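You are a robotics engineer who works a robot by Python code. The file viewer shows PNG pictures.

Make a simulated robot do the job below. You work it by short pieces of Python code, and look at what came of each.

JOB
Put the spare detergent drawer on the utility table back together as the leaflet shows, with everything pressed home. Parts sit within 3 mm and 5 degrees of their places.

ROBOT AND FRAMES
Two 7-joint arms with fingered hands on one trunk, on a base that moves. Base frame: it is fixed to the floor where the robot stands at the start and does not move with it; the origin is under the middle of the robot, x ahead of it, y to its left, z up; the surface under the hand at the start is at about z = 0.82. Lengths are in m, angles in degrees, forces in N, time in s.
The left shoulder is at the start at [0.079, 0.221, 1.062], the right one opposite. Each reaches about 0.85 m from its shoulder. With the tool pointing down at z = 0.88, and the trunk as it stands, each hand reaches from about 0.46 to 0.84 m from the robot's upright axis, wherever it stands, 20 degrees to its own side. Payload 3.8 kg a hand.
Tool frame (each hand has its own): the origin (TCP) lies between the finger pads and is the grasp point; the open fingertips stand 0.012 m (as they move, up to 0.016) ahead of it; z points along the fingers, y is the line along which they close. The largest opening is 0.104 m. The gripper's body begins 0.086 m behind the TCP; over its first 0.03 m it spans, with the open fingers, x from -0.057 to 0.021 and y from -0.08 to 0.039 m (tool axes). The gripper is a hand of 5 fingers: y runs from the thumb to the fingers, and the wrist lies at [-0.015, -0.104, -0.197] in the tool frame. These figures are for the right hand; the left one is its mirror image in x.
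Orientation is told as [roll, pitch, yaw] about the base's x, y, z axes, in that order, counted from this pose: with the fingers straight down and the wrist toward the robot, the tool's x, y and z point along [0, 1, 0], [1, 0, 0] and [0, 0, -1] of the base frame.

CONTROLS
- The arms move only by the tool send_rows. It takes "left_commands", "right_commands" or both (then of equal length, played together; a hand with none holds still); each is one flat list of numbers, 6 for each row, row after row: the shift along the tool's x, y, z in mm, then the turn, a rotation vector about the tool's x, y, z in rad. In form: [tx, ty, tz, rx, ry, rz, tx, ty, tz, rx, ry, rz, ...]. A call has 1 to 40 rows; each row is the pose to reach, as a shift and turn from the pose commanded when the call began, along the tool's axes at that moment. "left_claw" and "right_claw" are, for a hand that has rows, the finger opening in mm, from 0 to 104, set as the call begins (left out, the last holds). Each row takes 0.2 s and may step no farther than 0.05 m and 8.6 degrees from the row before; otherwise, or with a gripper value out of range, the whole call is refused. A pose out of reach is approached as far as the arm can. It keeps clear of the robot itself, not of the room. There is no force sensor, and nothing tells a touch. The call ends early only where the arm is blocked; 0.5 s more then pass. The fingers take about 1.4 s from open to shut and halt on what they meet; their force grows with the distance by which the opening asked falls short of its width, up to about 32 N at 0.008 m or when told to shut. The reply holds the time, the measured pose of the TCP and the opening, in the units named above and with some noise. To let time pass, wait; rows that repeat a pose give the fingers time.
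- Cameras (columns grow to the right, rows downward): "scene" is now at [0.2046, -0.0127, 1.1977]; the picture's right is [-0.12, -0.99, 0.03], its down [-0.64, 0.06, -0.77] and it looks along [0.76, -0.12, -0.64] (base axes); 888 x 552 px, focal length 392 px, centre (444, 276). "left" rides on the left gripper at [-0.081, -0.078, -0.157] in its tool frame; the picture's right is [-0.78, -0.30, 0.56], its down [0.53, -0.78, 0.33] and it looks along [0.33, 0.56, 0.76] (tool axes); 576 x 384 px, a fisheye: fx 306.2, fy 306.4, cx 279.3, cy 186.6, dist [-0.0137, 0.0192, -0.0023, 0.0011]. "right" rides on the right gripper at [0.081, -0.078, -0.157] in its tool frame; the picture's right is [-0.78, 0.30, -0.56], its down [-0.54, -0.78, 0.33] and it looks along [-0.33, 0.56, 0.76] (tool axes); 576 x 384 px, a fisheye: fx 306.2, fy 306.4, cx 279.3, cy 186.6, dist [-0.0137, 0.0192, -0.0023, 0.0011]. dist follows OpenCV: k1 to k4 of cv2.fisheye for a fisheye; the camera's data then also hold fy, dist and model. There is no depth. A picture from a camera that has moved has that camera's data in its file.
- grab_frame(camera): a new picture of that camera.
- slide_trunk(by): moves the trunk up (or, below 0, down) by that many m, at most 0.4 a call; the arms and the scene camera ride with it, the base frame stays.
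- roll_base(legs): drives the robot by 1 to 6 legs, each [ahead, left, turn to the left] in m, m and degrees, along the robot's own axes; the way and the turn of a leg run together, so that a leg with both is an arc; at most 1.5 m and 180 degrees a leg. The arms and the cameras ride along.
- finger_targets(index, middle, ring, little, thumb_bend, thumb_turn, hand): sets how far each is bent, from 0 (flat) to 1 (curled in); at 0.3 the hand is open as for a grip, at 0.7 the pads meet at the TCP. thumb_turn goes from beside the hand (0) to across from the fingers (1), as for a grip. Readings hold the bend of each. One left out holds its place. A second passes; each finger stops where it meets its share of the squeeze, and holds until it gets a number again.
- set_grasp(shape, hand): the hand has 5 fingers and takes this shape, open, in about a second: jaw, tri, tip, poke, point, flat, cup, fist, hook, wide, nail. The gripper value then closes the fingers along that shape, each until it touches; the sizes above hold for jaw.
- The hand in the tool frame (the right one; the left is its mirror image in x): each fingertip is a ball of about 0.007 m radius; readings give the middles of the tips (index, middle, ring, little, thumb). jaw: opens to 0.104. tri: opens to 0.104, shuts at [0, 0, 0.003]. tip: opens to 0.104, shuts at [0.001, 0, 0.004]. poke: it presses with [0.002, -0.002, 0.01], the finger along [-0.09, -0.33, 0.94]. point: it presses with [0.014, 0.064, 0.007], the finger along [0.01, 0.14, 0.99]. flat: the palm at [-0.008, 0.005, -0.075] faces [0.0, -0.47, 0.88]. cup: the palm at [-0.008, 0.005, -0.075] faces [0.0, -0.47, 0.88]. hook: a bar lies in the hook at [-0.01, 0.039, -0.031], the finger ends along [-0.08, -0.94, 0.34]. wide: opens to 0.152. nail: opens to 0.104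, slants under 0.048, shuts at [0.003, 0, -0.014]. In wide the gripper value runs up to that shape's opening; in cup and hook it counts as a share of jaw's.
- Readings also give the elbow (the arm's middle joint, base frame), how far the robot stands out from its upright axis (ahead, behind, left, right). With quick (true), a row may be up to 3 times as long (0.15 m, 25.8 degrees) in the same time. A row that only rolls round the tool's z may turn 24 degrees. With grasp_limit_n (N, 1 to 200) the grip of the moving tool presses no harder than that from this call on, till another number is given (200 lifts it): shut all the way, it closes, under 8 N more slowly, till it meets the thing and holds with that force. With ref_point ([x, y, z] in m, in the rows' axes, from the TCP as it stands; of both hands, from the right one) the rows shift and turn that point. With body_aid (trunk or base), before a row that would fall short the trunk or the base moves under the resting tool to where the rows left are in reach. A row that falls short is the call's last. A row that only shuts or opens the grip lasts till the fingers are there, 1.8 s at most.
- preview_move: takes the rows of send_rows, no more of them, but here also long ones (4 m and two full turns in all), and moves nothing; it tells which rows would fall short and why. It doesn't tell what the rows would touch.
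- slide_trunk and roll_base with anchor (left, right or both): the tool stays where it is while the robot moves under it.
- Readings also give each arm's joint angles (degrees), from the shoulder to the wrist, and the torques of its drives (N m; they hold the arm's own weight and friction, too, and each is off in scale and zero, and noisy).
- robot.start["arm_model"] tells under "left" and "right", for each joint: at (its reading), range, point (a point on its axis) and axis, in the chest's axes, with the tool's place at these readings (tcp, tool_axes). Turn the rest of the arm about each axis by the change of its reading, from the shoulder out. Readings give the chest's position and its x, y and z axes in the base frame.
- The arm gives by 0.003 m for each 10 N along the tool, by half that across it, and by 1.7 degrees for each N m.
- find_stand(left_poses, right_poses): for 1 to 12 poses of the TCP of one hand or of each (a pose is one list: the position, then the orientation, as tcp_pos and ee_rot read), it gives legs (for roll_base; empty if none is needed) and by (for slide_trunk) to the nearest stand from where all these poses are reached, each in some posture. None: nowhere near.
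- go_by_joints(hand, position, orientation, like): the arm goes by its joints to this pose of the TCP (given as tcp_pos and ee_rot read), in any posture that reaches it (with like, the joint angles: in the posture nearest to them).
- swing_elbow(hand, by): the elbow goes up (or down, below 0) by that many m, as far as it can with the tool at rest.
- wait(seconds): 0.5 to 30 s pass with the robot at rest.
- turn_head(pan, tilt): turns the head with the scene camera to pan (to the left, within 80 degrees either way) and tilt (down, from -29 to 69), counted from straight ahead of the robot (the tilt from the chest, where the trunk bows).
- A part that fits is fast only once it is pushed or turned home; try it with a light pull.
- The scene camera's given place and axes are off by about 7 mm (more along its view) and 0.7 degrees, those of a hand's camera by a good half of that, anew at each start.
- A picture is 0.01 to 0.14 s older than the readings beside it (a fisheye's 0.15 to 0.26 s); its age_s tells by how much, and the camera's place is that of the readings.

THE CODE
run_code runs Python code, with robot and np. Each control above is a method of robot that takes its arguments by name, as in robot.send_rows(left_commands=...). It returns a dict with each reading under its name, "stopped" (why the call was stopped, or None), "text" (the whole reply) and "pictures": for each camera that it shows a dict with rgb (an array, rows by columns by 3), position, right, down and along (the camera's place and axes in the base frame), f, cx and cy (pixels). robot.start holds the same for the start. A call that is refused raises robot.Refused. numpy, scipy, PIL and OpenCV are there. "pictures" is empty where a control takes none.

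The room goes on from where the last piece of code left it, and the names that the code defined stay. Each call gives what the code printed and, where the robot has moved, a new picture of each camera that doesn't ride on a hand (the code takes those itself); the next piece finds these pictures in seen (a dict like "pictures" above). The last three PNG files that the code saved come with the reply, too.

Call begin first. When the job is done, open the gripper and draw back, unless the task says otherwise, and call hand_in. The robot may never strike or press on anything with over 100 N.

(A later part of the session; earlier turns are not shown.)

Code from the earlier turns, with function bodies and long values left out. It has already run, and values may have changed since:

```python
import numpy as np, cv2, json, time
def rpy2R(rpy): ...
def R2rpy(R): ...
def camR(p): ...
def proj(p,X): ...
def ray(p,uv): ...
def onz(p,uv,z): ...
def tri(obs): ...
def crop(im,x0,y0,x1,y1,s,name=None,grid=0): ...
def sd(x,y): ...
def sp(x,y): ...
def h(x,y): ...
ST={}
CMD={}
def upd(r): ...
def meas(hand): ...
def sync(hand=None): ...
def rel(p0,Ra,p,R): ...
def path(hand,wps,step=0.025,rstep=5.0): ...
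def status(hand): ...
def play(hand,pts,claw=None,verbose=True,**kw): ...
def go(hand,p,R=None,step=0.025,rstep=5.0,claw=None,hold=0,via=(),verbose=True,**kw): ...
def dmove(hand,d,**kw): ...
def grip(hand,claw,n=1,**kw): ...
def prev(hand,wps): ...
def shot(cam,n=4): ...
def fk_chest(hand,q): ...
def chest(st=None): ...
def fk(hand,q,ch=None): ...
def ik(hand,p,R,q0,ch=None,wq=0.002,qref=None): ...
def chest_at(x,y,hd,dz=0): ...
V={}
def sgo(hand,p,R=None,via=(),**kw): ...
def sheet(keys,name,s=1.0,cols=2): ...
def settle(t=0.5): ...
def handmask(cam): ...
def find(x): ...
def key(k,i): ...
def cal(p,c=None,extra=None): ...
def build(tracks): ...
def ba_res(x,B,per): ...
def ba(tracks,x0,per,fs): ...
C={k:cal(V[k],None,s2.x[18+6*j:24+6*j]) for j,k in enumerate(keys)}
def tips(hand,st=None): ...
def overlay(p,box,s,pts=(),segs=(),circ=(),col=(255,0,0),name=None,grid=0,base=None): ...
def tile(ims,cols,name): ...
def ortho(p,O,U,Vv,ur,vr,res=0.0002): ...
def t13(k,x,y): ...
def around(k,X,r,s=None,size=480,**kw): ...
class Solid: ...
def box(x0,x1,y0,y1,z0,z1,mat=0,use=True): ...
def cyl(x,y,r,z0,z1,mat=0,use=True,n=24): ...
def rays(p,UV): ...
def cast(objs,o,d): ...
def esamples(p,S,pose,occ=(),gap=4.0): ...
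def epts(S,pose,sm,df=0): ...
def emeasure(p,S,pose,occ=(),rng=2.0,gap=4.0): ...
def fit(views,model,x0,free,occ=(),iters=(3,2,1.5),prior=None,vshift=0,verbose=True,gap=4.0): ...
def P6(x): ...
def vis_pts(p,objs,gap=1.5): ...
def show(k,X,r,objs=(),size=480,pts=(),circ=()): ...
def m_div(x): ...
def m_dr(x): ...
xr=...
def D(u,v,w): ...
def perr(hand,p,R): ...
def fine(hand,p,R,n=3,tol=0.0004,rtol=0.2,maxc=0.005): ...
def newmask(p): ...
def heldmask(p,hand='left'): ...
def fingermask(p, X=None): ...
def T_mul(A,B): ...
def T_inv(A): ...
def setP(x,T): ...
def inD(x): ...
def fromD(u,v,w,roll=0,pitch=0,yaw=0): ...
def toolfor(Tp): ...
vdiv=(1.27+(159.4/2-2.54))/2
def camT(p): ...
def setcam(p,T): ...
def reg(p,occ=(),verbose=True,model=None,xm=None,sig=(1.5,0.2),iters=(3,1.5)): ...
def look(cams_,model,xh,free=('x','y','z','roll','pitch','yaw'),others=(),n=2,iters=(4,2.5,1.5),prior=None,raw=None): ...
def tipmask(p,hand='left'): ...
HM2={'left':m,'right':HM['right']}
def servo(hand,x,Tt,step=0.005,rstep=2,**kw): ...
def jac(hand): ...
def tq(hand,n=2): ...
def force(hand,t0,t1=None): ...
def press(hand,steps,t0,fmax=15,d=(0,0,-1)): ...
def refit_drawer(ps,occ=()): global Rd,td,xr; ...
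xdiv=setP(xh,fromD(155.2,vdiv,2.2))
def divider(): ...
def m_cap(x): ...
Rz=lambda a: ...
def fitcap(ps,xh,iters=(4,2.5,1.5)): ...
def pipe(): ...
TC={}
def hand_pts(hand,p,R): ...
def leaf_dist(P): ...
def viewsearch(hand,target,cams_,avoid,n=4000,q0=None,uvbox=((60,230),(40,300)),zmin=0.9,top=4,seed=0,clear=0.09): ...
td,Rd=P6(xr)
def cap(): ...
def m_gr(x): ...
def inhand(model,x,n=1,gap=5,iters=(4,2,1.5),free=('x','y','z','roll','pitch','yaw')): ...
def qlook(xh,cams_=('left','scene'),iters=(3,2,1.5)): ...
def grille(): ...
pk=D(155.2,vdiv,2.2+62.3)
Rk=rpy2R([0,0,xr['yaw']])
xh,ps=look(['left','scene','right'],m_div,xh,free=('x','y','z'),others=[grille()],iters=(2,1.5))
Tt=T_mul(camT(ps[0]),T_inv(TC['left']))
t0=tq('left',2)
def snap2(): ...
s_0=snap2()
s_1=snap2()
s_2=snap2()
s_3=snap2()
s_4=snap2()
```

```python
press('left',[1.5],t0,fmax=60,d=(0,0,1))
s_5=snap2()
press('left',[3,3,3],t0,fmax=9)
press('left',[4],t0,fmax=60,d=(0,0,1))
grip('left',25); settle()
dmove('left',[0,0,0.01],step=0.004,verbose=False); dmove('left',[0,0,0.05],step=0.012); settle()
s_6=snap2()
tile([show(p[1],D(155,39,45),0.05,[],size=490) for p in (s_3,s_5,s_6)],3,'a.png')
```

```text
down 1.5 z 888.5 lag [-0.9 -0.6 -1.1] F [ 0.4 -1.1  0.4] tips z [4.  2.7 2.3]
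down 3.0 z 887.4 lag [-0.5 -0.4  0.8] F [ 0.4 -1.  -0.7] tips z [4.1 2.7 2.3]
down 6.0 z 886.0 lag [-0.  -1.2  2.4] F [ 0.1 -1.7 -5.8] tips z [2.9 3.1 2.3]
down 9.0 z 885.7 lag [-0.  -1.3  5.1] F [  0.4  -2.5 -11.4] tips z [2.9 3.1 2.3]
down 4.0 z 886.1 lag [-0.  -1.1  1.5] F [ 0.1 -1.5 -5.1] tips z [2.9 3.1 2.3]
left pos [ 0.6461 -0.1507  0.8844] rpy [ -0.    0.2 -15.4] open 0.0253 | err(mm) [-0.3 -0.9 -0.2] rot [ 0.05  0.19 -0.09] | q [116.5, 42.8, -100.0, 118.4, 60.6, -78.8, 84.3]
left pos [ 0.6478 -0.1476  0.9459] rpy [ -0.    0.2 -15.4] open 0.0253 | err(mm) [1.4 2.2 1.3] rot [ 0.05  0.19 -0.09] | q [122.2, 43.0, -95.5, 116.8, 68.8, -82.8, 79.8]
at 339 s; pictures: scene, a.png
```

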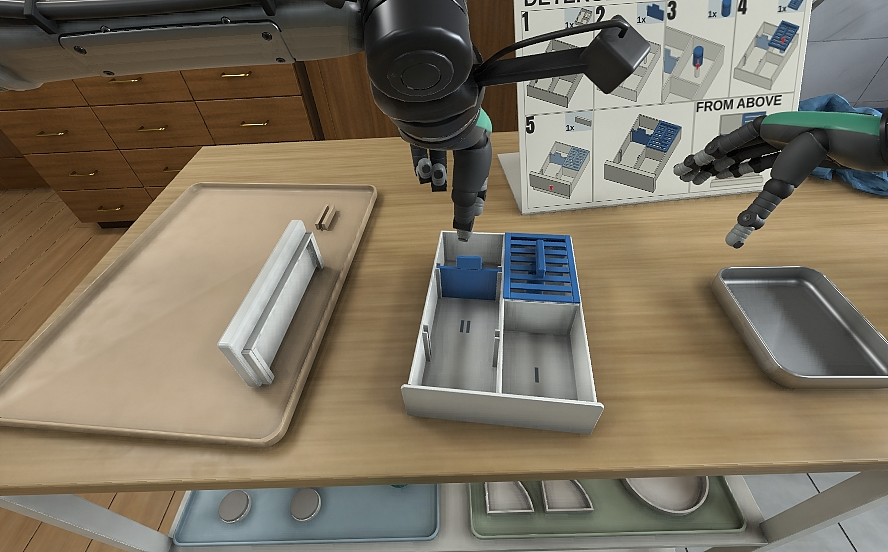

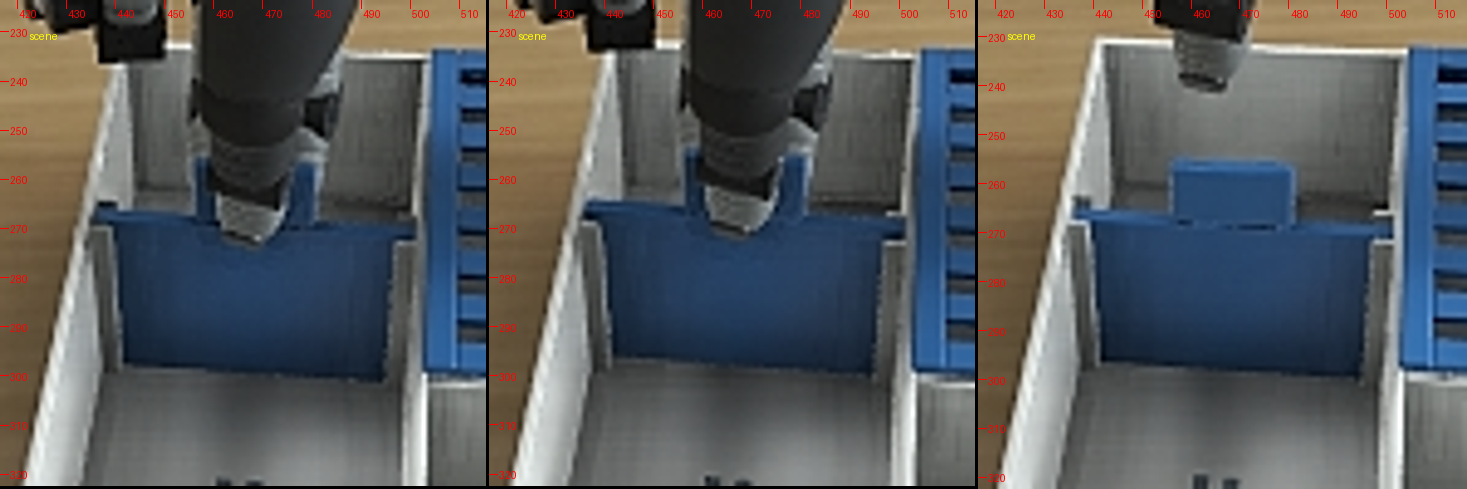

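```python
upd(robot.turn_head(pan=25,tilt=35))
done=[]
for k,p,R in [('p1',[0.68,0.06,0.97],[0,0,-15]),('p2',[0.66,0.14,0.96],[25,0,-15]),('p3',[0.72,0.09,0.955],[0,0,-50])]:
    r=sgo('left',p,R,via=[(CMD['left'][0]*[1,1,0]+[0,0,0.975],None)] if k=='p1' else [],claw=60)
    if r is None: continue
    settle(); V[k]=shot('left',2); C[k]=cal(V[k]); done.append(k)
C['ps']=cal(shot('scene',2))
tile([show(k,[0.655,0.07,0.865],0.12,[],size=740) for k in done+['ps']],2,'pan.png')
```

```text
left pos [0.6827 0.0617 0.9684] rpy [ -0.1   0.1 -15. ] open 0.0585 | err(mm) [ 2.7  1.7 -1.6] rot [-0.07  0.12  0.  ] | q [121.0, 82.7, -89.2, 126.6, 74.6, -78.6, 49.8]
left pos [0.6621 0.1412 0.9589] rpy [ 25.    0.2 -14.9] open 0.0585 | err(mm) [ 2.1  1.2 -1.1] rot [0.05 0.19 0.1 ] | q [119.6, 87.6, -89.5, 136.3, 59.2, -93.7, 40.5]
left pos [0.7199 0.0905 0.954 ] rpy [  0.1   0.2 -50.3] open 0.0586 | err(mm) [-0.1  0.5 -1. ] rot [ 0.22  0.05 -0.3 ] | q [115.4, 84.6, -88.0, 109.0, 99.2, -65.8, -5.9]
at 348 s; pictures: scene, pan.png
```

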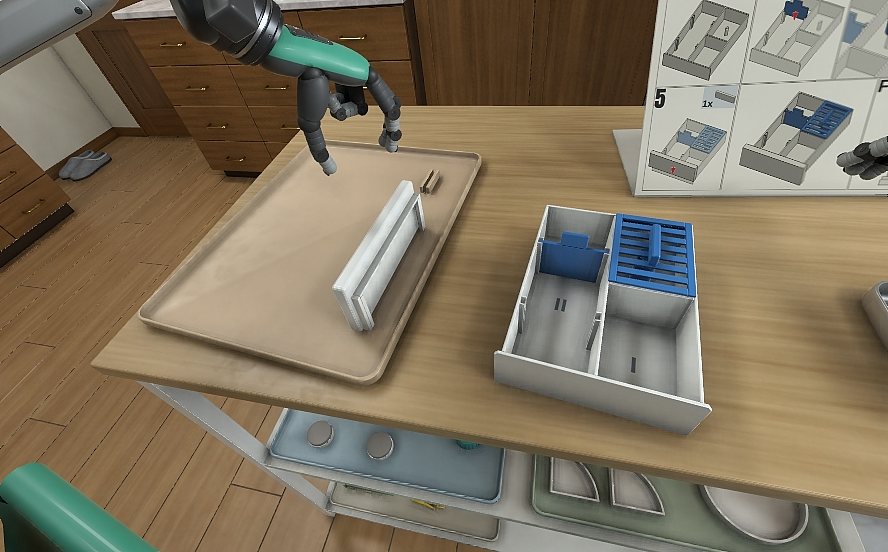

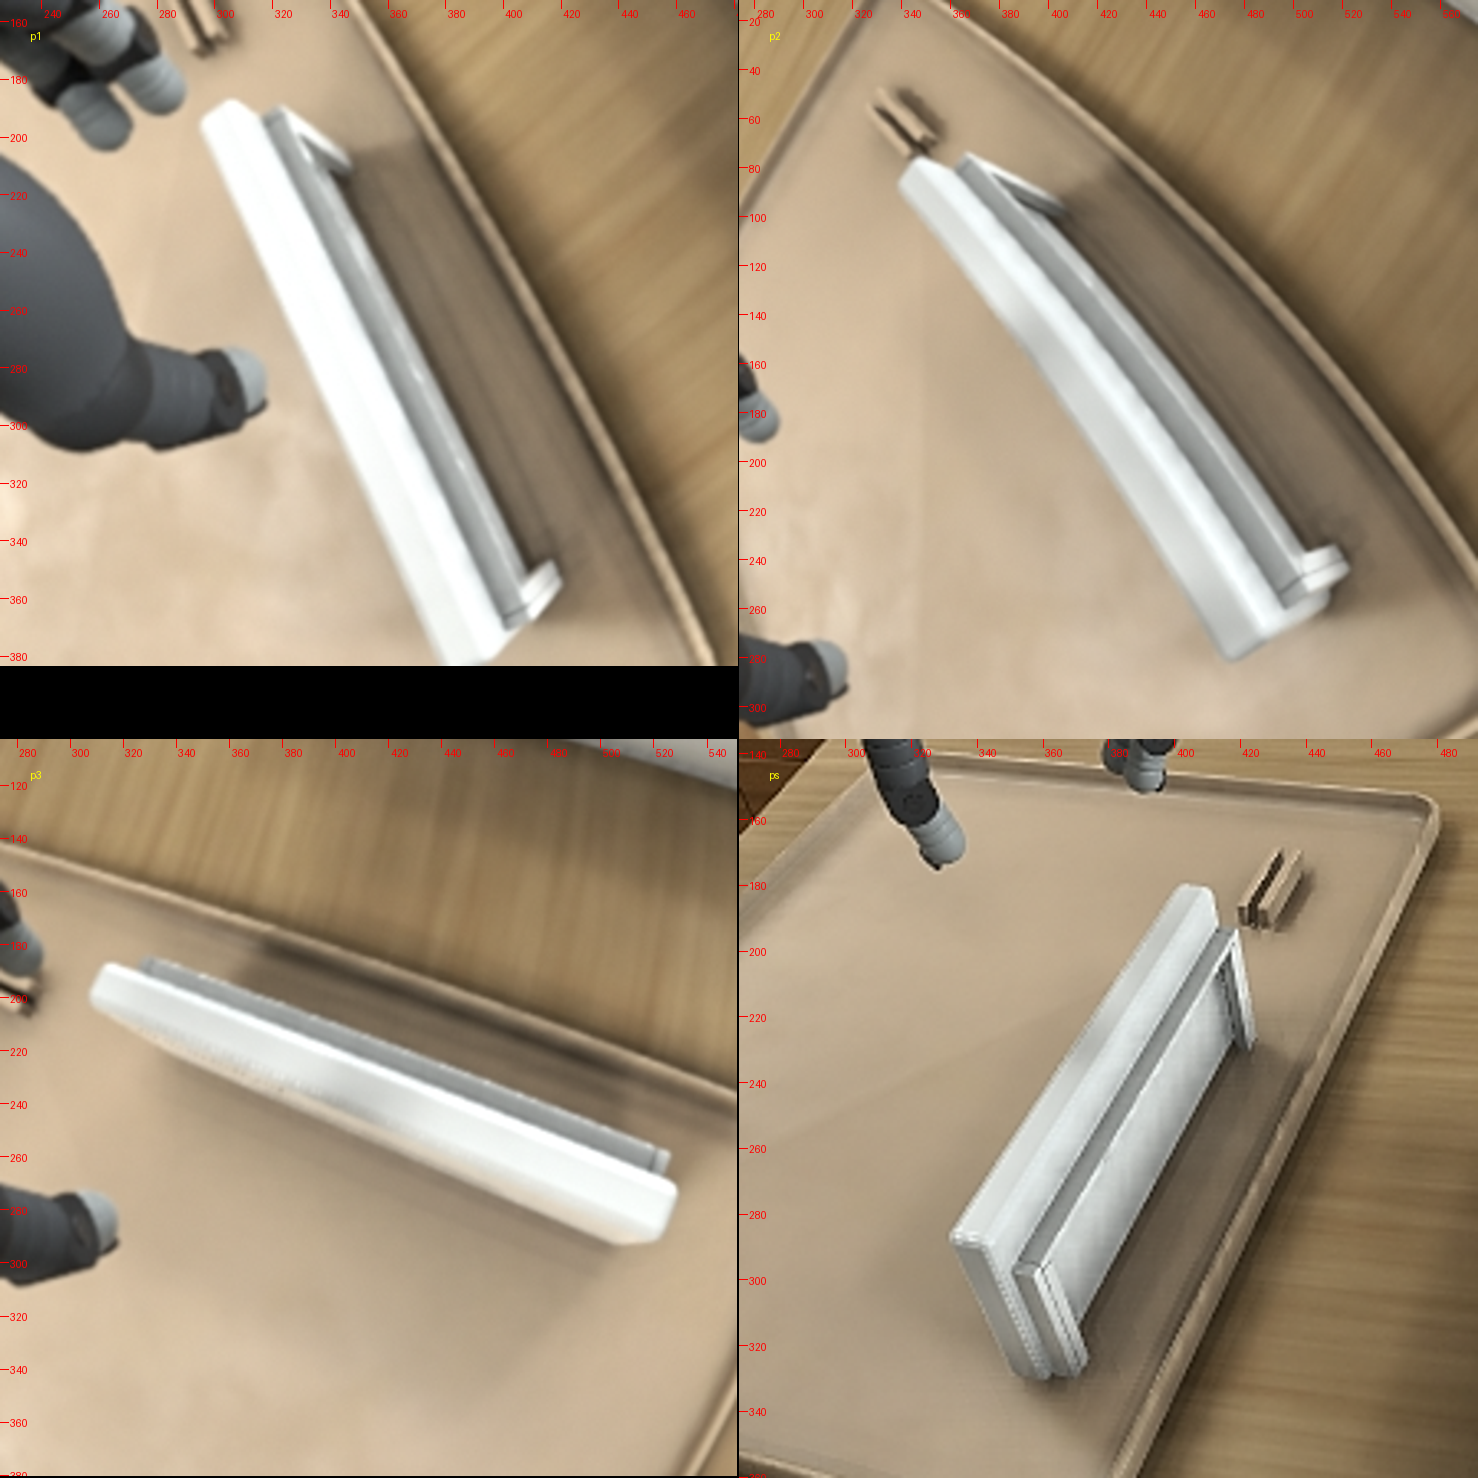

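```python
for nme,obs in [('bar far',[('p1',(323,189)),('p2',(367,74.5)),('ps',(419,193)),('s_c',(457,233))]),
 ('bar near',[('p1',(407,368)),('p2',(504,256)),('p3',(526,258)),('ps',(357.5,297)),('s_c',(392,335))]),
 ('post near bot',[('p1',(420.5,355.5)),('p2',(523,244)),('ps',(371.5,329.5)),('s_c',(403.5,367))]),
 ('post far bot',[('p1',(348,208.5)),('p2',(407,97)),('ps',(424,229.5)),('s_c',(461,267.5))]),
 ('top far front',[('p1',(295,195)),('p2',(338.5,86)),('p3',(307.5,200)),('ps',(402,180)),('s_c',(440.5,219))]),
 ('top far back',[('p1',(306,186.5)),('p2',(348,76)),('p3',(314,186.5)),('ps',(410.5,181)),('s_c',(449.5,220.5))]),
 ('top near front',[('p2',(474,281)),('ps',(331.5,287)),('s_c',(368,323.5))])]:
    X,res=tri([(C[k],np.array(uv)) for k,uv in obs]); print(nme,X,np.abs(res).max())
```

```text
bar far [0.739  0.0323 0.8832] 1.1
bar near [0.5626 0.0735 0.8865] 3.5
post near bot [0.5623 0.0721 0.8297] 1.2
post far bot [0.7337 0.0327 0.8256] 2.7
top far front [0.746  0.0532 0.9004] 0.9
top far back [0.7428 0.0408 0.9001] 1.6
top near front [0.5637 0.0949 0.9006] 0.4
at 348 s; pictures: none, as the robot has not moved
```

```python
def prism(pts2,axis,a0,a1,mat=0,use=True):
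    """convex polygon (mm, counter-clockwise in the two following axes) extruded along axis"""
    b,c=(axis+1)%3,(axis+2)%3; P=np.array(pts2,float)/1000; n=len(P); N=[];Dd=[];E=[]
    def v3(p,a):
        o=np.zeros(3); o[b],o[c]=p; o[axis]=a; return o
    for i in range(n):
        e=P[(i+1)%n]-P[i]; nn=np.array([e[1],-e[0]])/np.linalg.norm(e); N.append(v3(nn,0)); Dd.append(nn@P[i])
        E+=[(v3(P[i],a0/1000),v3(P[i],a1/1000)),(v3(P[i],a0/1000),v3(P[(i+1)%n],a0/1000)),(v3(P[i],a1/1000),v3(P[(i+1)%n],a1/1000))]
    N+=[v3((0,0),1),v3((0,0),-1)]; Dd+=[a1/1000,-a0/1000]
    s=Solid(N,Dd,[hash((mat,tuple(np.round(nn,2)),round(d*5000))) for nn,d in zip(N,Dd)],E); s.use=use; s.cyl=None; s.mat=mat; return s
def chbox(x0,x1,y0,y1,z0,z1,c,mat=0):
    """box with all 12 edges chamfered by c"""
    lo=np.array([x0,y0,z0])/1000; hi=np.array([x1,y1,z1])/1000; c/=1000; N=list(np.r_[np.eye(3),-np.eye(3)]); Dd=list(np.r_[hi,-lo]); E=[]
    for a in range(3):
        b,cc=(a+1)%3,(a+2)%3
        for sb in (1,-1):
            for sc in (1,-1):
                n=np.zeros(3); n[b]=sb; n[cc]=sc; n/=2**.5
                p=np.zeros(3); p[b]=hi[b] if sb>0 else lo[b]; p[cc]=hi[cc] if sc>0 else lo[cc]
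                p1=p.copy(); p1[b]-=sb*c; p2=p.copy(); p2[cc]-=sc*c
                N.append(n); Dd.append(n@p1)
                for q in (p1,p2):
                    A=q.copy(); B=q.copy(); A[a]=lo[a]+2*c; B[a]=hi[a]-2*c; E.append((A,B))
    s=Solid(N,Dd,[hash((mat,'ch',i)) for i in range(len(N))],E); s.use=True; s.cyl=None; s.mat=mat; return s
def m_pan(x):
    W,wo,wi,wl=x['W']/2,x['wo'],x['wi'],x['wl']
    S=[chbox(-x['T'],0,-W,W,0,x['H'],x['c'],4),box(0,x['d'],-wo,wo,x['hi'],x['hb'],4)]
    for s_ in (1,-1):
        S+=[box(0,x['d'],s_*wi,s_*wo,0,x['hi'],4),box(x['g'],x['d'],s_*wl,s_*wi,0,x['hi'],4)]
    return S,P6(x)
xp=dict(x=652.3,y=61,z=826.3,yaw=-103,roll=0,pitch=0,W=188,H=74.5,T=14,c=1.5,wo=90,wi=87,wl=82,d=8,g=5,hi=56,hb=59)
vs=['s_c','s_a','ps','p1','p2','p3','l2','l3','l4','l1','r3','r6','r0']
for k in ['p1','p2','p3']: C[k]['mask']=tipmask(C[k])*0
xp=fit([C[k] for k in vs],m_pan,xp,['x','y','z','yaw','W','H','T','wo','d','hb','hi','wl'],vshift=1.0,gap=6,iters=(3,2,1.5))
tile([show(k,[0.655,0.07,0.865],0.115,[m_pan(xp)],size=740) for k in ['p1','l3','r6','ps']],2,'pan.png')
tp,Rp=P6(xp)
ims=[ortho(C[k],tp+Rp[:,0]*xp['d']/1000,Rp[:,1],Rp[:,2],(0.1,-0.1),(0.08,-0.01),0.00016) for k in ['r6','r3','r0']]
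tile(ims,1,'o1.png')
```

```text
x=651.84(0.28) y=60.25(0.20) z=828.27(0.42) yaw=-103.08(0.02) W=189.39(0.26) H=73.34(0.18) T=14.85(0.06) wo=90.88(0.16) d=8.54(0.05) hb=56.58(0.16) hi=53.87(0.20) wl=80.90(0.18)
  views n/med: [(206, 0.15), (224, 0.14), (209, 0.15), (238, 0.24), (277, 0.25), (170, 0.21), (144, 0.23), (163, 0.21), (195, 0.29), (150, 0.3), (89, 0.17), (140, 0.28), (0, None)] shifts [[-0.2, -0.2], [-0.1, -0.3], [-0.1, 0.1], [-1.7, 0.4], [-0.8, 1.1], [-0.7, 1.0], [-0.1, 1.6], [0.2, 0.8], [-0.4, 0.7], [-0.5, -0.6], [-0.1, -0.2], [-0.6, -0.2], [0.0, 0.0]]
at 348 s; pictures: pan.png, o1.png
```

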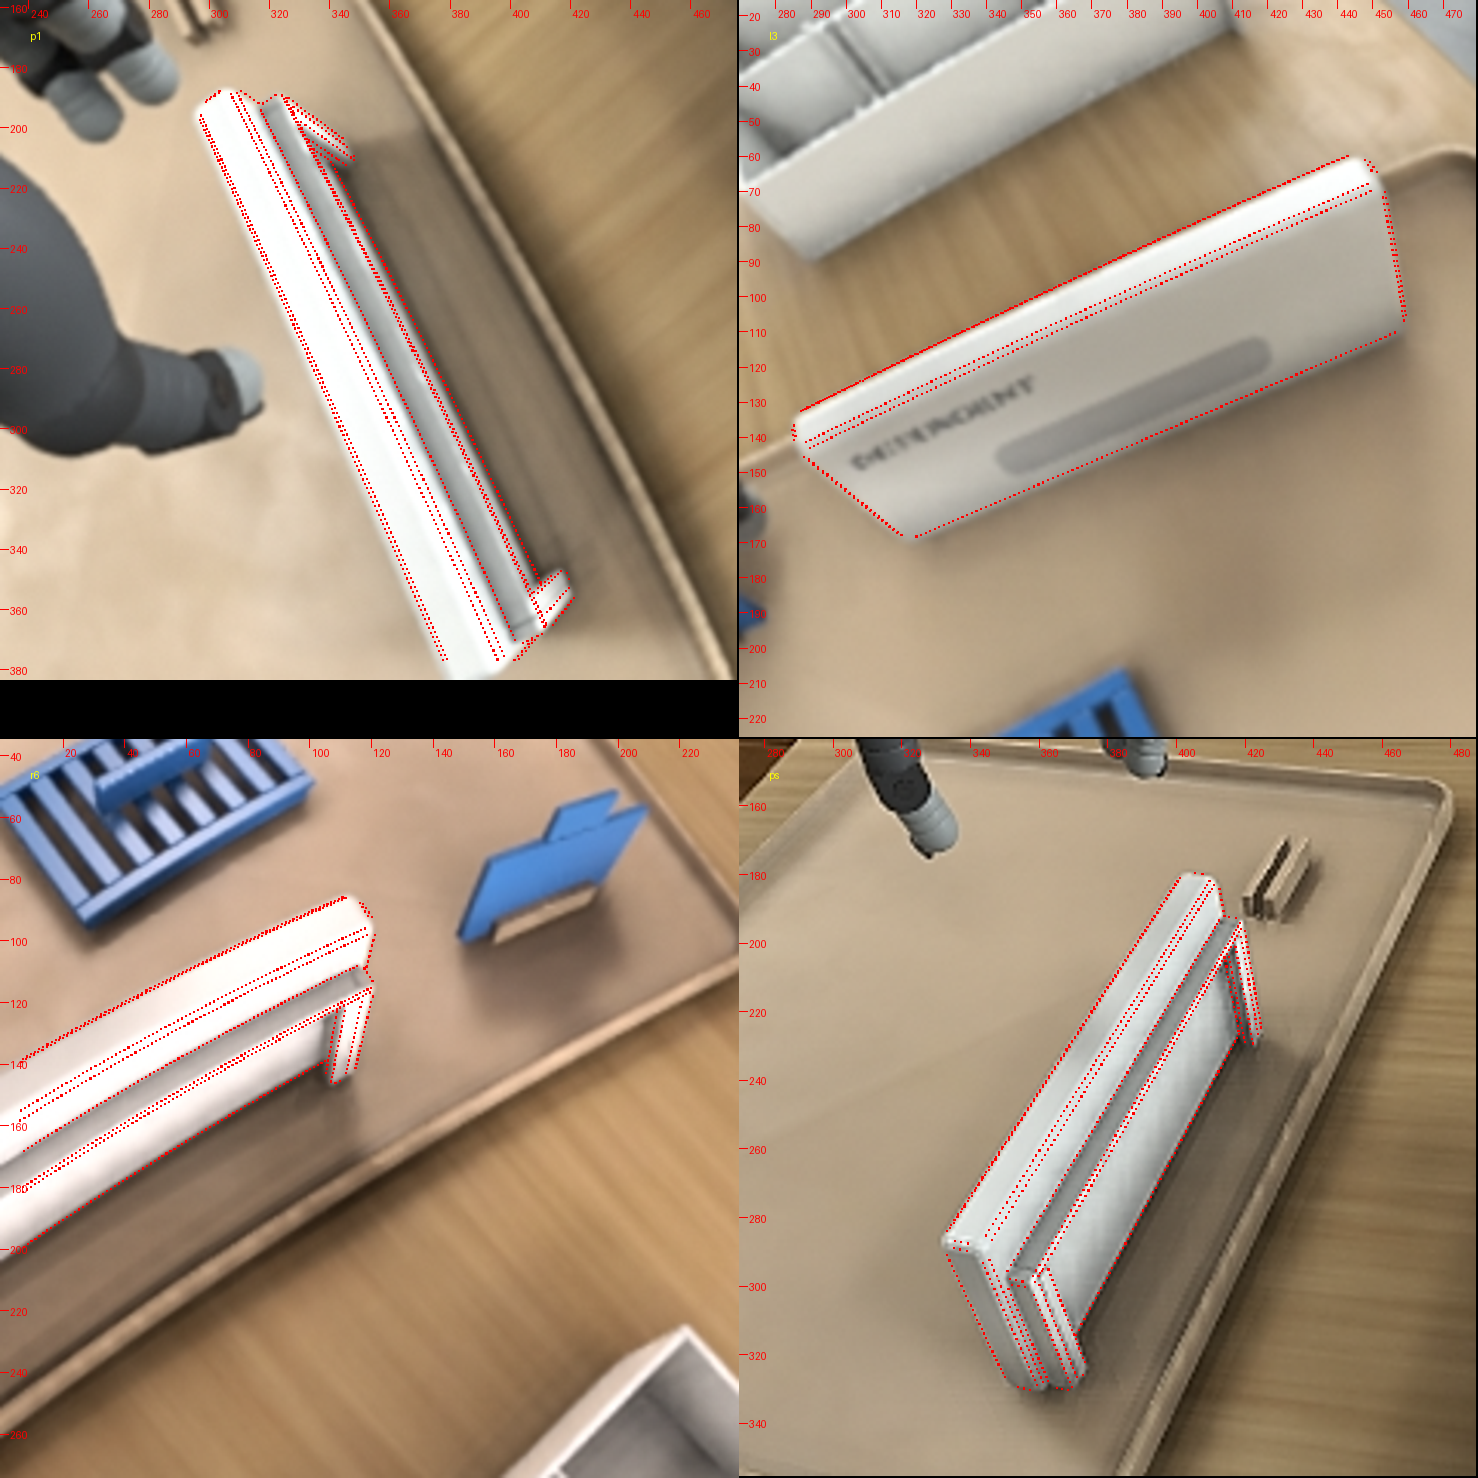

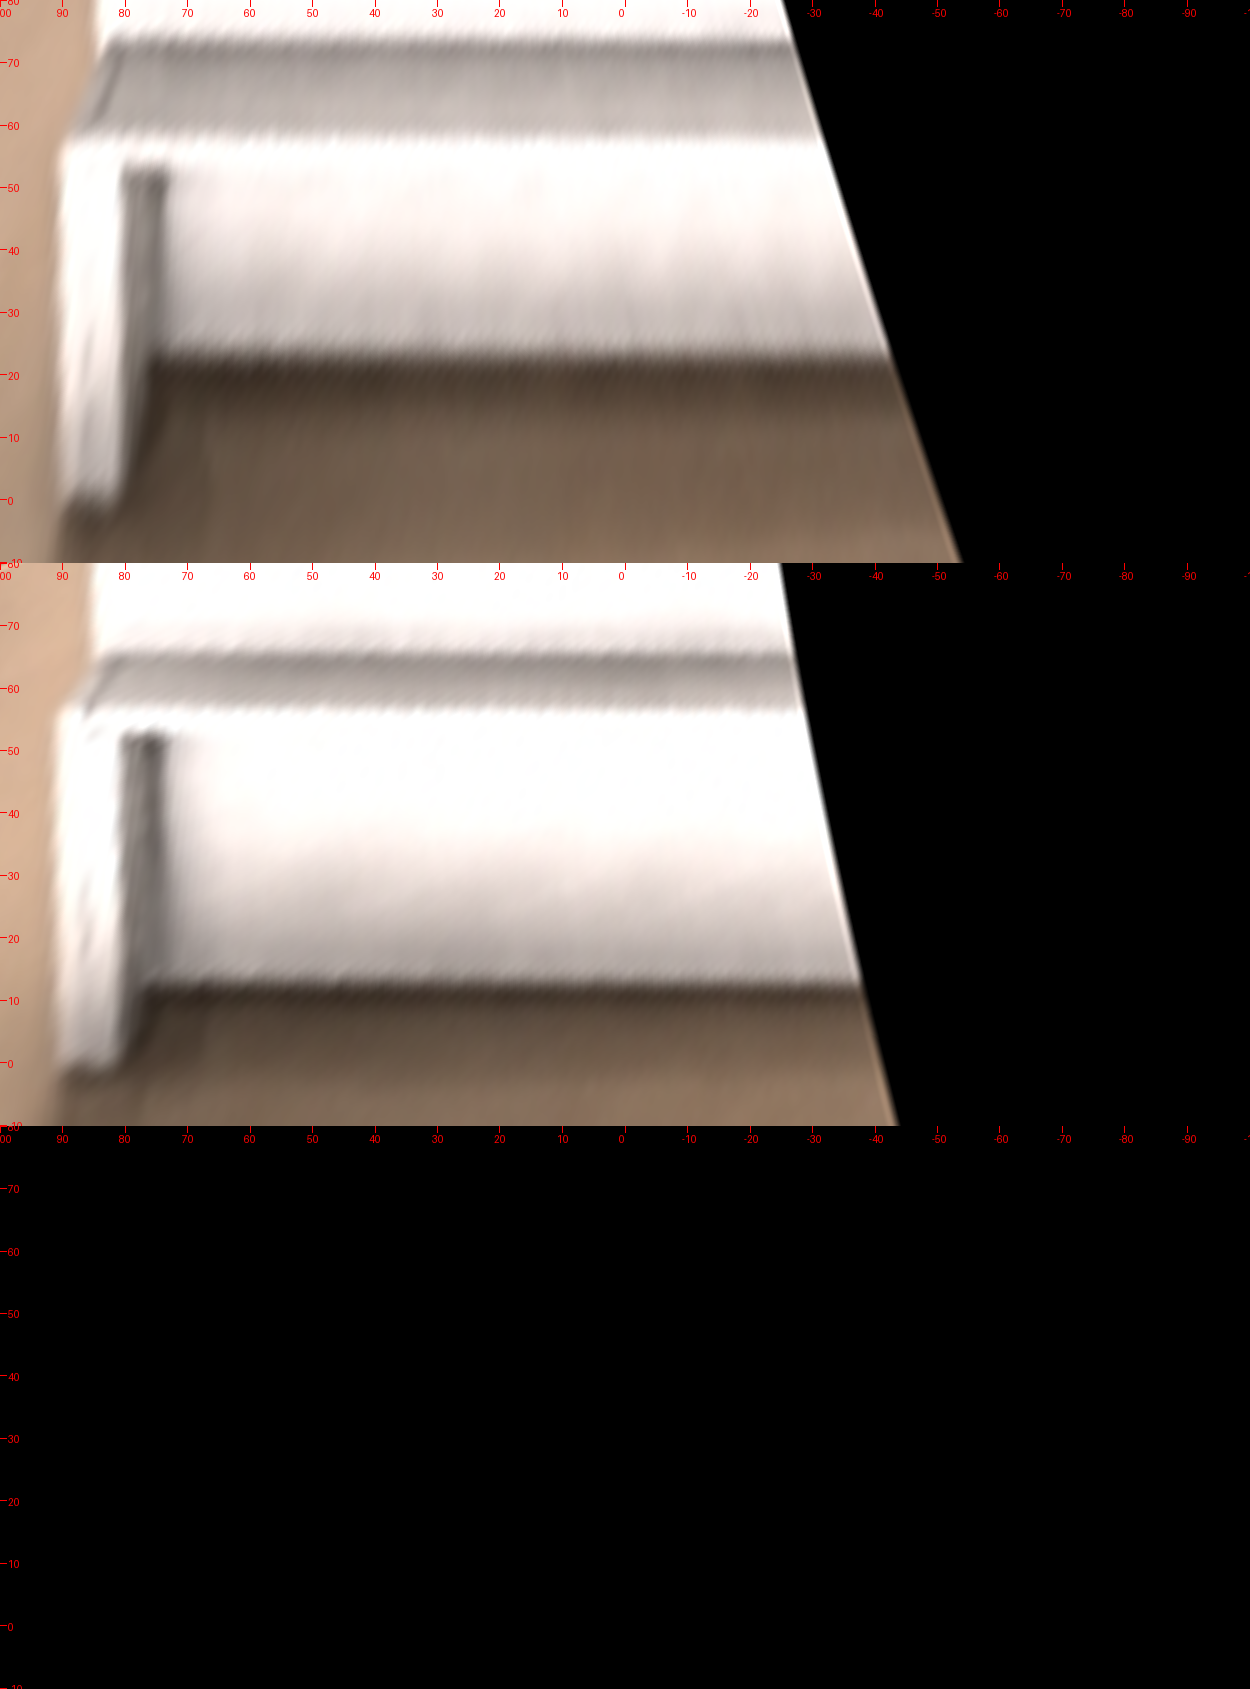

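```python
print(ST['robot x, y, heading'],ST['chest position'])
xp['H']=75; xp['hb']+=1.8; xp['hi']+=1.6; xp['z']=826.6; xp['wi']=86.7; xp['g']=4.4
tp,Rp=P6(xp)
pk=tp+Rp@np.array([-xp['T']/2,0,xp['H']-8+3.5])/1000; print(pk)
pl=D(-0.6-7.5,0,70.5)
ql=ST['left_joint angles']
for stand in [(0.1186,-0.049,-19.6),(0.07,-0.03,-19.6),(0.04,-0.02,-19.6),(0.04,-0.07,-19.6),(0.02,-0.02,-15)]:
    print(stand)
    for nme,p,yw in [('pick',pk,-103),('pick+',pk+[0,0,0.08],-103),('place',pl,-15.2),('place+',pl+[0,0,0.08],-15.2)]:
        q,e,er,mg=ik('left',p,[0,0,yw],ql,chest_at(*stand)); print('   ',nme,np.round(q),'e %.0f m %.0f'%(e,mg))
```

```text
[0.1186, -0.049, -19.6] [0.156, -0.0636, 1.0748]
[0.6535 0.0675 0.8971]
(0.1186, -0.049, -19.6)
    pick [ 85.  79. -64. 105. 120. -78. -60.] e 0 m 37
    pick+ [102.  77. -70. 101. 124. -87. -55.] e 0 m 28
    place [ 130.   32. -103.  142.   70.  -88.  115.] e 0 m 2
    place+ [138.  35. -94. 138.  85. -91. 106.] e 0 m 6
(0.07, -0.03, -19.6)
    pick [ 95.  70. -75.  92. 120. -80. -63.] e 0 m 35
    pick+ [105.  68. -74.  89. 122. -88. -58.] e 0 m 27
    place [ 125.   34. -102.  133.   66.  -87.  106.] e 0 m 11
    place+ [135.  35. -96. 130.  80. -89.  99.] e 0 m 14
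(0.04, -0.02, -19.6)
    pick [ 98.  64. -78.  83. 120. -81. -66.] e 0 m 34
    pick+ [107.  62. -76.  80. 122. -89. -61.] e 0 m 26
    place [ 122.   35. -101.  128.   65.  -85.  100.] e 0 m 16
    place+ [132.  35. -96. 125.  78. -88.  94.] e 0 m 19
(0.04, -0.07, -19.6)
    pick [ 96.  69. -75.  82. 121. -84. -70.] e 0 m 31
    pick+ [109.  67. -78.  79. 124. -92. -66.] e 0 m 23
    place [ 121.   46. -100.  136.   63.  -86.   97.] e 0 m 8
    place+ [132.  46. -95. 133.  78. -89.  91.] e 0 m 11
(0.02, -0.02, -15)
    pick [ 98.  52. -75.  71. 118. -84. -68.] e 0 m 31
    pick+ [109.  49. -78.  67. 121. -91. -65.] e 0 m 24
    place [ 119.   30. -100.  121.   64.  -83.   95.] e 0 m 23
    place+ [130.  30. -95. 118.  76. -85.  89.] e 0 m 26
at 348 s; pictures: none, as the robot has not moved
```

```python
dmove('left',[0,0,0.02],verbose=False)
r=upd(robot.roll_base(legs=[[-0.075,0,0]])); print(r['stopped'],ST['robot x, y, heading']); settle(); sync()
Rk=rpy2R([0,0,xp['yaw']])
r=sgo('left',pk+[0,0,0.03],Rk,via=[(pk+[0,0.01,0.07],Rk)],claw=38,step=0.02)
upd(robot.turn_head(pan=24,tilt=28)); settle()
a=cal(shot('left',2)); b=cal(shot('scene',2)); a['mask']=tipmask(a)|HM2['left']; b['mask']=tipmask(b)
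x1=fit([a],m_pan,xp,['x','y','z','yaw'],gap=5,iters=(5,3,1.5)); x2=fit([b],m_pan,xp,['x','y','yaw'],gap=5,iters=(5,3,1.5))
g=T_mul(TC['left'],T_mul(T_inv(camT(a)),P6(x1))); print('panel top middle in tool',(g[0]+g[1]@np.array([-xp['T']/2,0,xp['H']])/1000)*1000)
tile([show(p,pk,0.11,[m_pan(x1)],size=740,circ=[(x,0.007) for x in tips('left')]) for p in (a,b)],2,'a.png')
```

```text
None [0.0484, -0.0223, -19.6]
left pos [0.6529 0.0684 0.9243] rpy [   0.3    0.  -103.1] open 0.0385 | err(mm) [-0.6  0.9 -2.8] rot [-0.07 -0.29 -0.02] | q [107.2, 65.8, -85.1, 84.6, 123.9, -81.4, -64.5]
x=651.56(0.17) y=63.82(0.27) z=830.17(0.70) yaw=-103.03(0.11)
  views n/med: [(140, 0.15)]  
x=651.50(0.29) y=60.49(0.09) yaw=-103.00(0.08)
  views n/med: [(172, 0.21)]  
panel top middle in tool [-0.2509 -1.6762 20.3088]
at 356 s; pictures: scene, a.png
```

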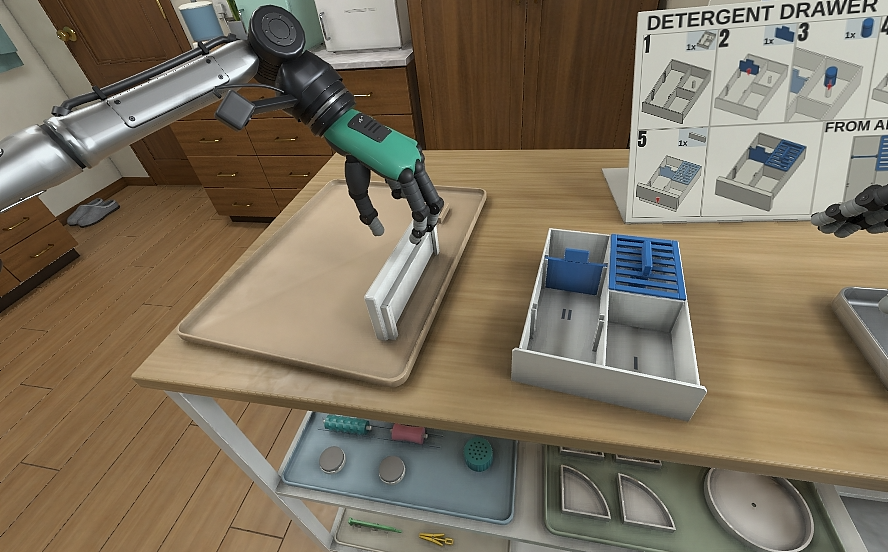

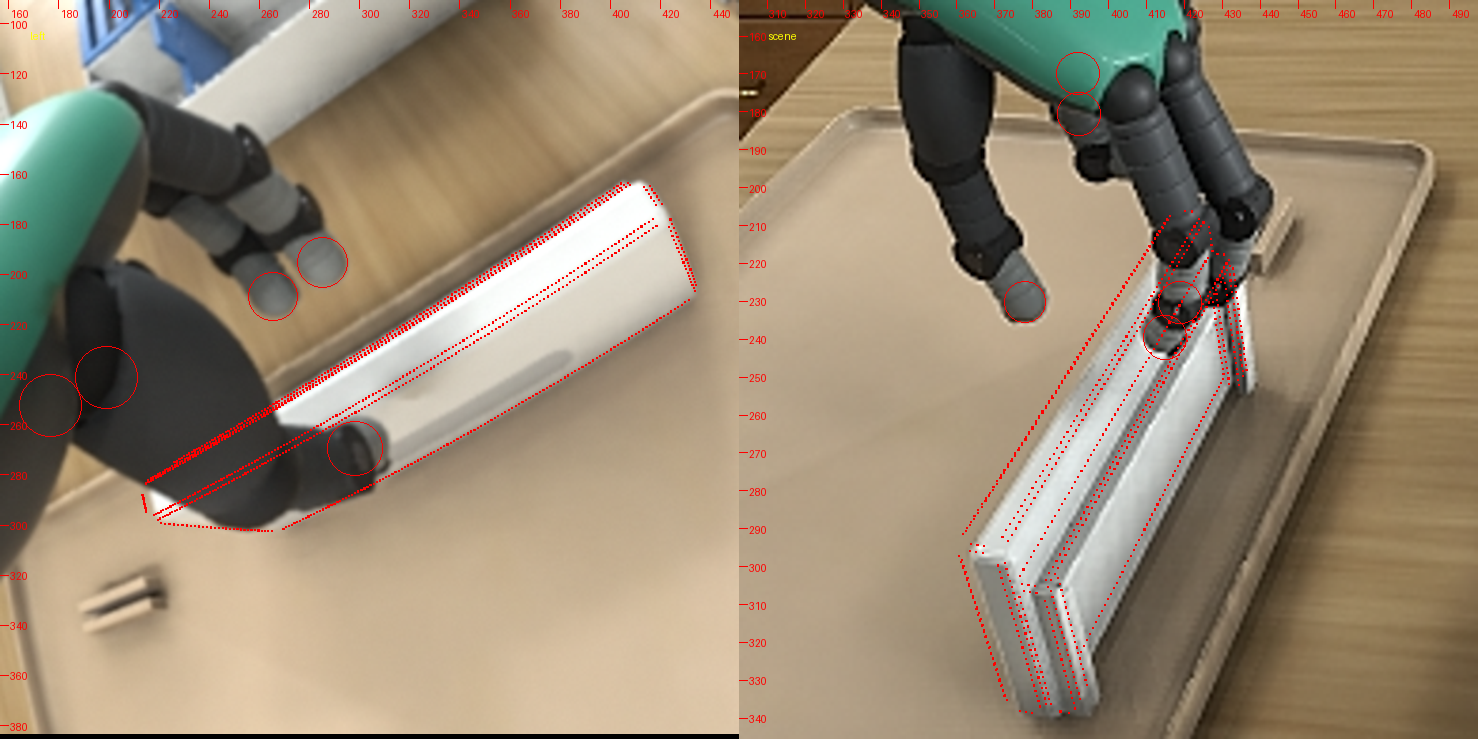

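```python
t0=tq('left',1)
dmove('left',[0,-0.0004,-0.0272],step=0.005); settle(); print(force('left',t0))
grip('left',24,verbose=False); settle()
grip('left',18,verbose=False); settle(); print(ST['left_fingertips'])
grip('left',10,n=3); settle(0.5)
print(ST['left_opening'],ST['left_fingertips']); t1=tq('left',1)
dmove('left',[0,0,0.015],step=0.003); settle(); print('weight',force('left',t1))
print(ST['left_opening'],ST['left_fingertips'])
m=np.zeros((384,576),np.uint8)
cv2.fillPoly(m,[np.array([(0,200),(85,205),(130,140),(195,110),(235,125),(275,155),(296,180),(302,208),(280,222),(280,232),(305,236),(308,258),(275,274),(265,290),(230,292),(175,275),(150,330),(150,384),(0,384)])],1)
HM2['left']=m
def pfit(x,iters=(4,2.5,1.5),n=1):
    a=cal(shot('left',n)); b=cal(shot('scene',n)); a['mask']=HM2['left']; b['mask']=tipmask(b)
    x=fit([a,b],m_pan,x,['x','y','z','roll','pitch','yaw'],gap=5,iters=iters,vshift=0.7,verbose=False)
    print('t',ST['t'],np.round([x[k] for k in ['x','y','z','roll','pitch','yaw']],2),ST['left_opening'])
    return x,[a,b]
xh,ps=pfit(dict(xp,z=xp['z']+14),iters=(6,4,2.5,1.5))
tile([show(p,pk,0.115,[m_pan(xh)],size=740) for p in ps],2,'a.png')
```

```text
left pos [0.6538 0.0688 0.8991] rpy [   0.2    0.  -103.1] open 0.0385 | err(mm) [ 0.3  1.7 -0.8] rot [-0.05 -0.19 -0.02] | q [104.3, 66.4, -85.4, 85.4, 123.3, -78.9, -66.1]
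[-0.1  0.1 -0.1]
[[-0.0097, 0.0142, 0.0042], [0.0096, 0.0134, 0.0033], [0.0243, -0.0066, -0.062], [0.0359, -0.0067, -0.0667], [0.0001, -0.0136, 0.0025]]
left pos [0.6539 0.0687 0.8994] rpy [   0.2   -0.1 -103.1] open 0.0133 | err(mm) [ 0.4  1.6 -0.5] rot [-0.14 -0.17 -0.01] | q [104.3, 66.4, -85.4, 85.4, 123.3, -78.9, -66.1]
0.014 [[-0.0078, 0.0131, 0.0038], [0.008, 0.0127, 0.0026], [0.0247, -0.0037, -0.0665], [0.0371, -0.0059, -0.0704], [0.0, -0.0131, 0.0022]]
left pos [0.6537 0.068  0.9149] rpy [   0.2    0.  -103.1] open 0.0129 | err(mm) [0.2 0.9 0. ] rot [-0.05 -0.19 -0.02] | q [105.3, 65.9, -84.4, 84.9, 123.3, -80.6, -65.0]
weight [ 0.4 -0.   1.6]
0.0129 [[-0.0094, 0.0133, 0.0041], [0.009, 0.0138, 0.0046], [0.0247, -0.0037, -0.0665], [0.0371, -0.0059, -0.0704], [0.0, -0.0131, 0.0022]]
t 365.9 [ 651.77   62.06  840.76    0.08    2.2  -103.72] 0.0129
at 366 s; pictures: scene, a.png
```

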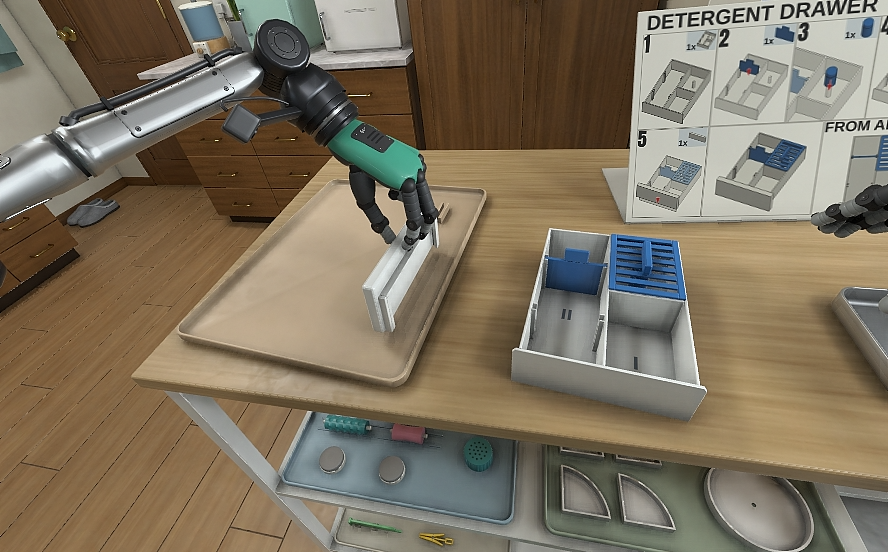

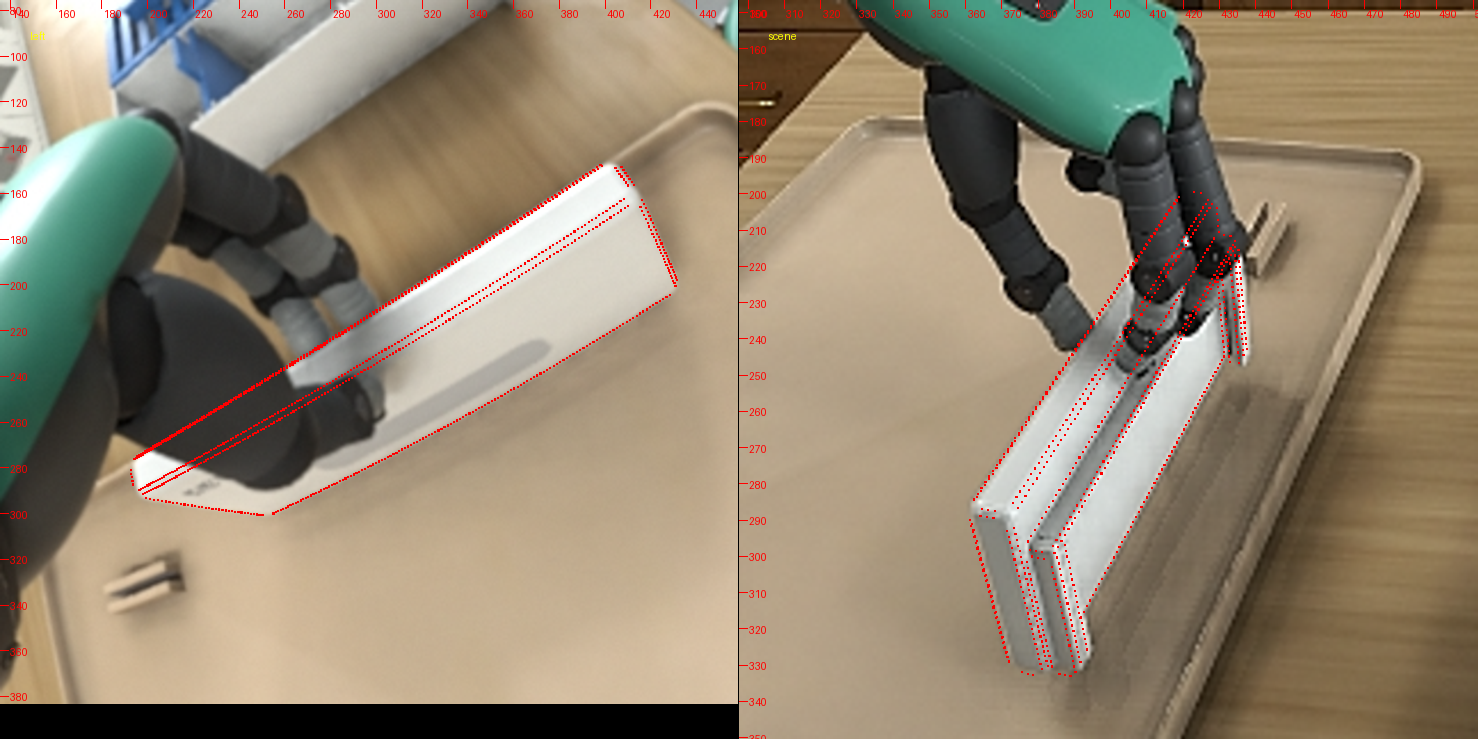

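```python
for i in range(5):
    settle(1.0); xh,ps=pfit(xh,iters=(3,1.5)); print(ST['left_bend'])
```

```text
t 366.9 [ 651.73   62.09  840.59   -0.01    2.15 -103.71] 0.0129
[0.65, 0.65, 1.0, 1.0, 0.65, 1.0]
t 367.9 [ 651.71   62.14  840.56   -0.05    2.14 -103.71] 0.0129
[0.65, 0.65, 1.0, 1.0, 0.65, 1.0]
t 368.9 [ 651.7    62.08  840.56   -0.02    2.16 -103.71] 0.0129
[0.65, 0.65, 1.0, 1.0, 0.65, 1.0]
t 369.9 [ 651.77   62.07  840.66    0.05    2.2  -103.72] 0.0129
[0.65, 0.65, 1.0, 1.0, 0.65, 1.0]
t 370.9 [ 651.75   62.08  840.65    0.05    2.2  -103.71] 0.0129
[0.65, 0.65, 1.0, 1.0, 0.65, 1.0]
at 371 s; pictures: scene
```

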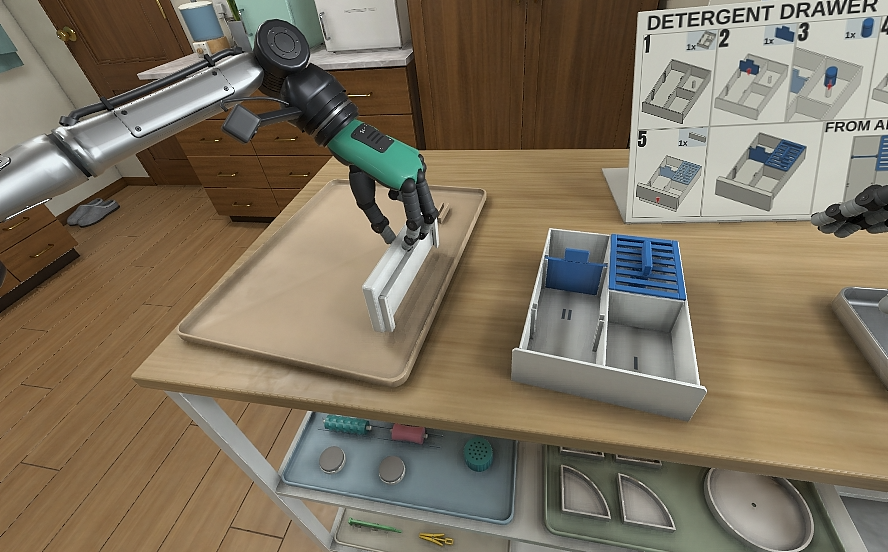

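```python
G=T_mul(T_inv(meas('left')),P6(xh))
Tt=toolfor(fromD(-0.6,0,xr['H']+20)); print(Tt[0],R2rpy(Tt[1]))
p0=CMD['left'][0]
r=sgo('left',Tt[0],Tt[1],via=[([p0[0],p0[1],0.99],None),([0.57,-0.02,0.99],rpy2R([0,0,-50])),([Tt[0][0],Tt[0][1],0.99],Tt[1])],step=0.012,rstep=2.5)
upd(robot.turn_head(pan=2,tilt=36)); settle()
raw=[cal(shot(c,1)) for c in ['left','scene','right']]
xh=setP(xh,T_mul(meas('left'),G))
tile([show(p,D(20,0,70),0.14,[m_pan(xh),m_dr(xr)],size=740) for p in raw[:2]],2,'a.png')
av=np.r_[hand_pts('left',*meas('left')),hand_pts('left',meas('left')[0]-[0,0,0.07],meas('left')[1]),[D(0,-95,70),D(0,-95,140),D(100,-80,55),D(220,-80,55)]]
res=viewsearch('right',D(0,-70,60),([0.46,-0.46,1.0],[0.62,-0.34,1.13]),av,n=30000,uvbox=((40,210),(50,330)),top=8,clear=0.06,zmin=0.89)
```

```text
[ 0.4758 -0.1431  0.9711] [  0.1277  -2.1963 -14.692 ]
left pos [ 0.4764 -0.1429  0.9716] rpy [  0.2  -2.4 -14.6] open 0.0137 | err(mm) [0.6 0.2 0.5] rot [ 0.02 -0.22  0.09] | q [127.9, 35.6, -92.1, 127.8, 73.6, -92.4, 96.6]
0 p [ 0.5648 -0.3742  0.9296] rpy [31. -5. -3.] uv [ 43. 308.] cam [ 0.4711 -0.3821  1.0972] q [  77.   57.  -53.   97.  -88.   56. -156.] m 16
1 p [ 0.5562 -0.3777  0.9116] rpy [ 36.  -2. -10.] uv [ 49. 323.] cam [ 0.4708 -0.39    1.0833] q [  76.   61.  -56.  100.  -89.   51. -147.] m 25
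2 p [ 0.5542 -0.381   0.933 ] rpy [33. -3. -1.] uv [ 54. 289.] cam [ 0.4682 -0.3988  1.1039] q [  71.   54.  -44.   95.  -87.   63. -160.] m 12
3 p [ 0.5703 -0.3757  0.9268] rpy [38.  4. -3.] uv [ 69. 320.] cam [ 0.5033 -0.4041  1.1047] q [  76.   50.  -48.   88.  -85.   66. -156.] m 16
4 p [ 0.5761 -0.3541  0.9236] rpy [25.  1. -1.] uv [ 45. 316.] cam [ 0.5016 -0.3445  1.1005] q [  90.   52.  -67.   94.  -91.   60. -152.] m 20
5 p [ 0.5332 -0.342   0.9518] rpy [ 41.   6. -11.] uv [137. 325.] cam [ 0.4657 -0.3715  1.1292] q [  79.   61.  -55.  105.  -86.   58. -135.] m 37
6 p [ 0.514  -0.3856  0.9321] rpy [42.  8.  4.] uv [106. 245.] cam [ 0.4642 -0.4347  1.111 ] q [  69.   53.  -38.   90.  -78.   76. -161.] m 11
7 p [ 0.5347 -0.3203  0.9504] rpy [43.  6.  5.] uv [154. 296.] cam [ 0.4802 -0.3736  1.1268] q [  72.   49.  -42.   94.  -81.   72. -153.] m 19
at 383 s; pictures: scene, a.png
```

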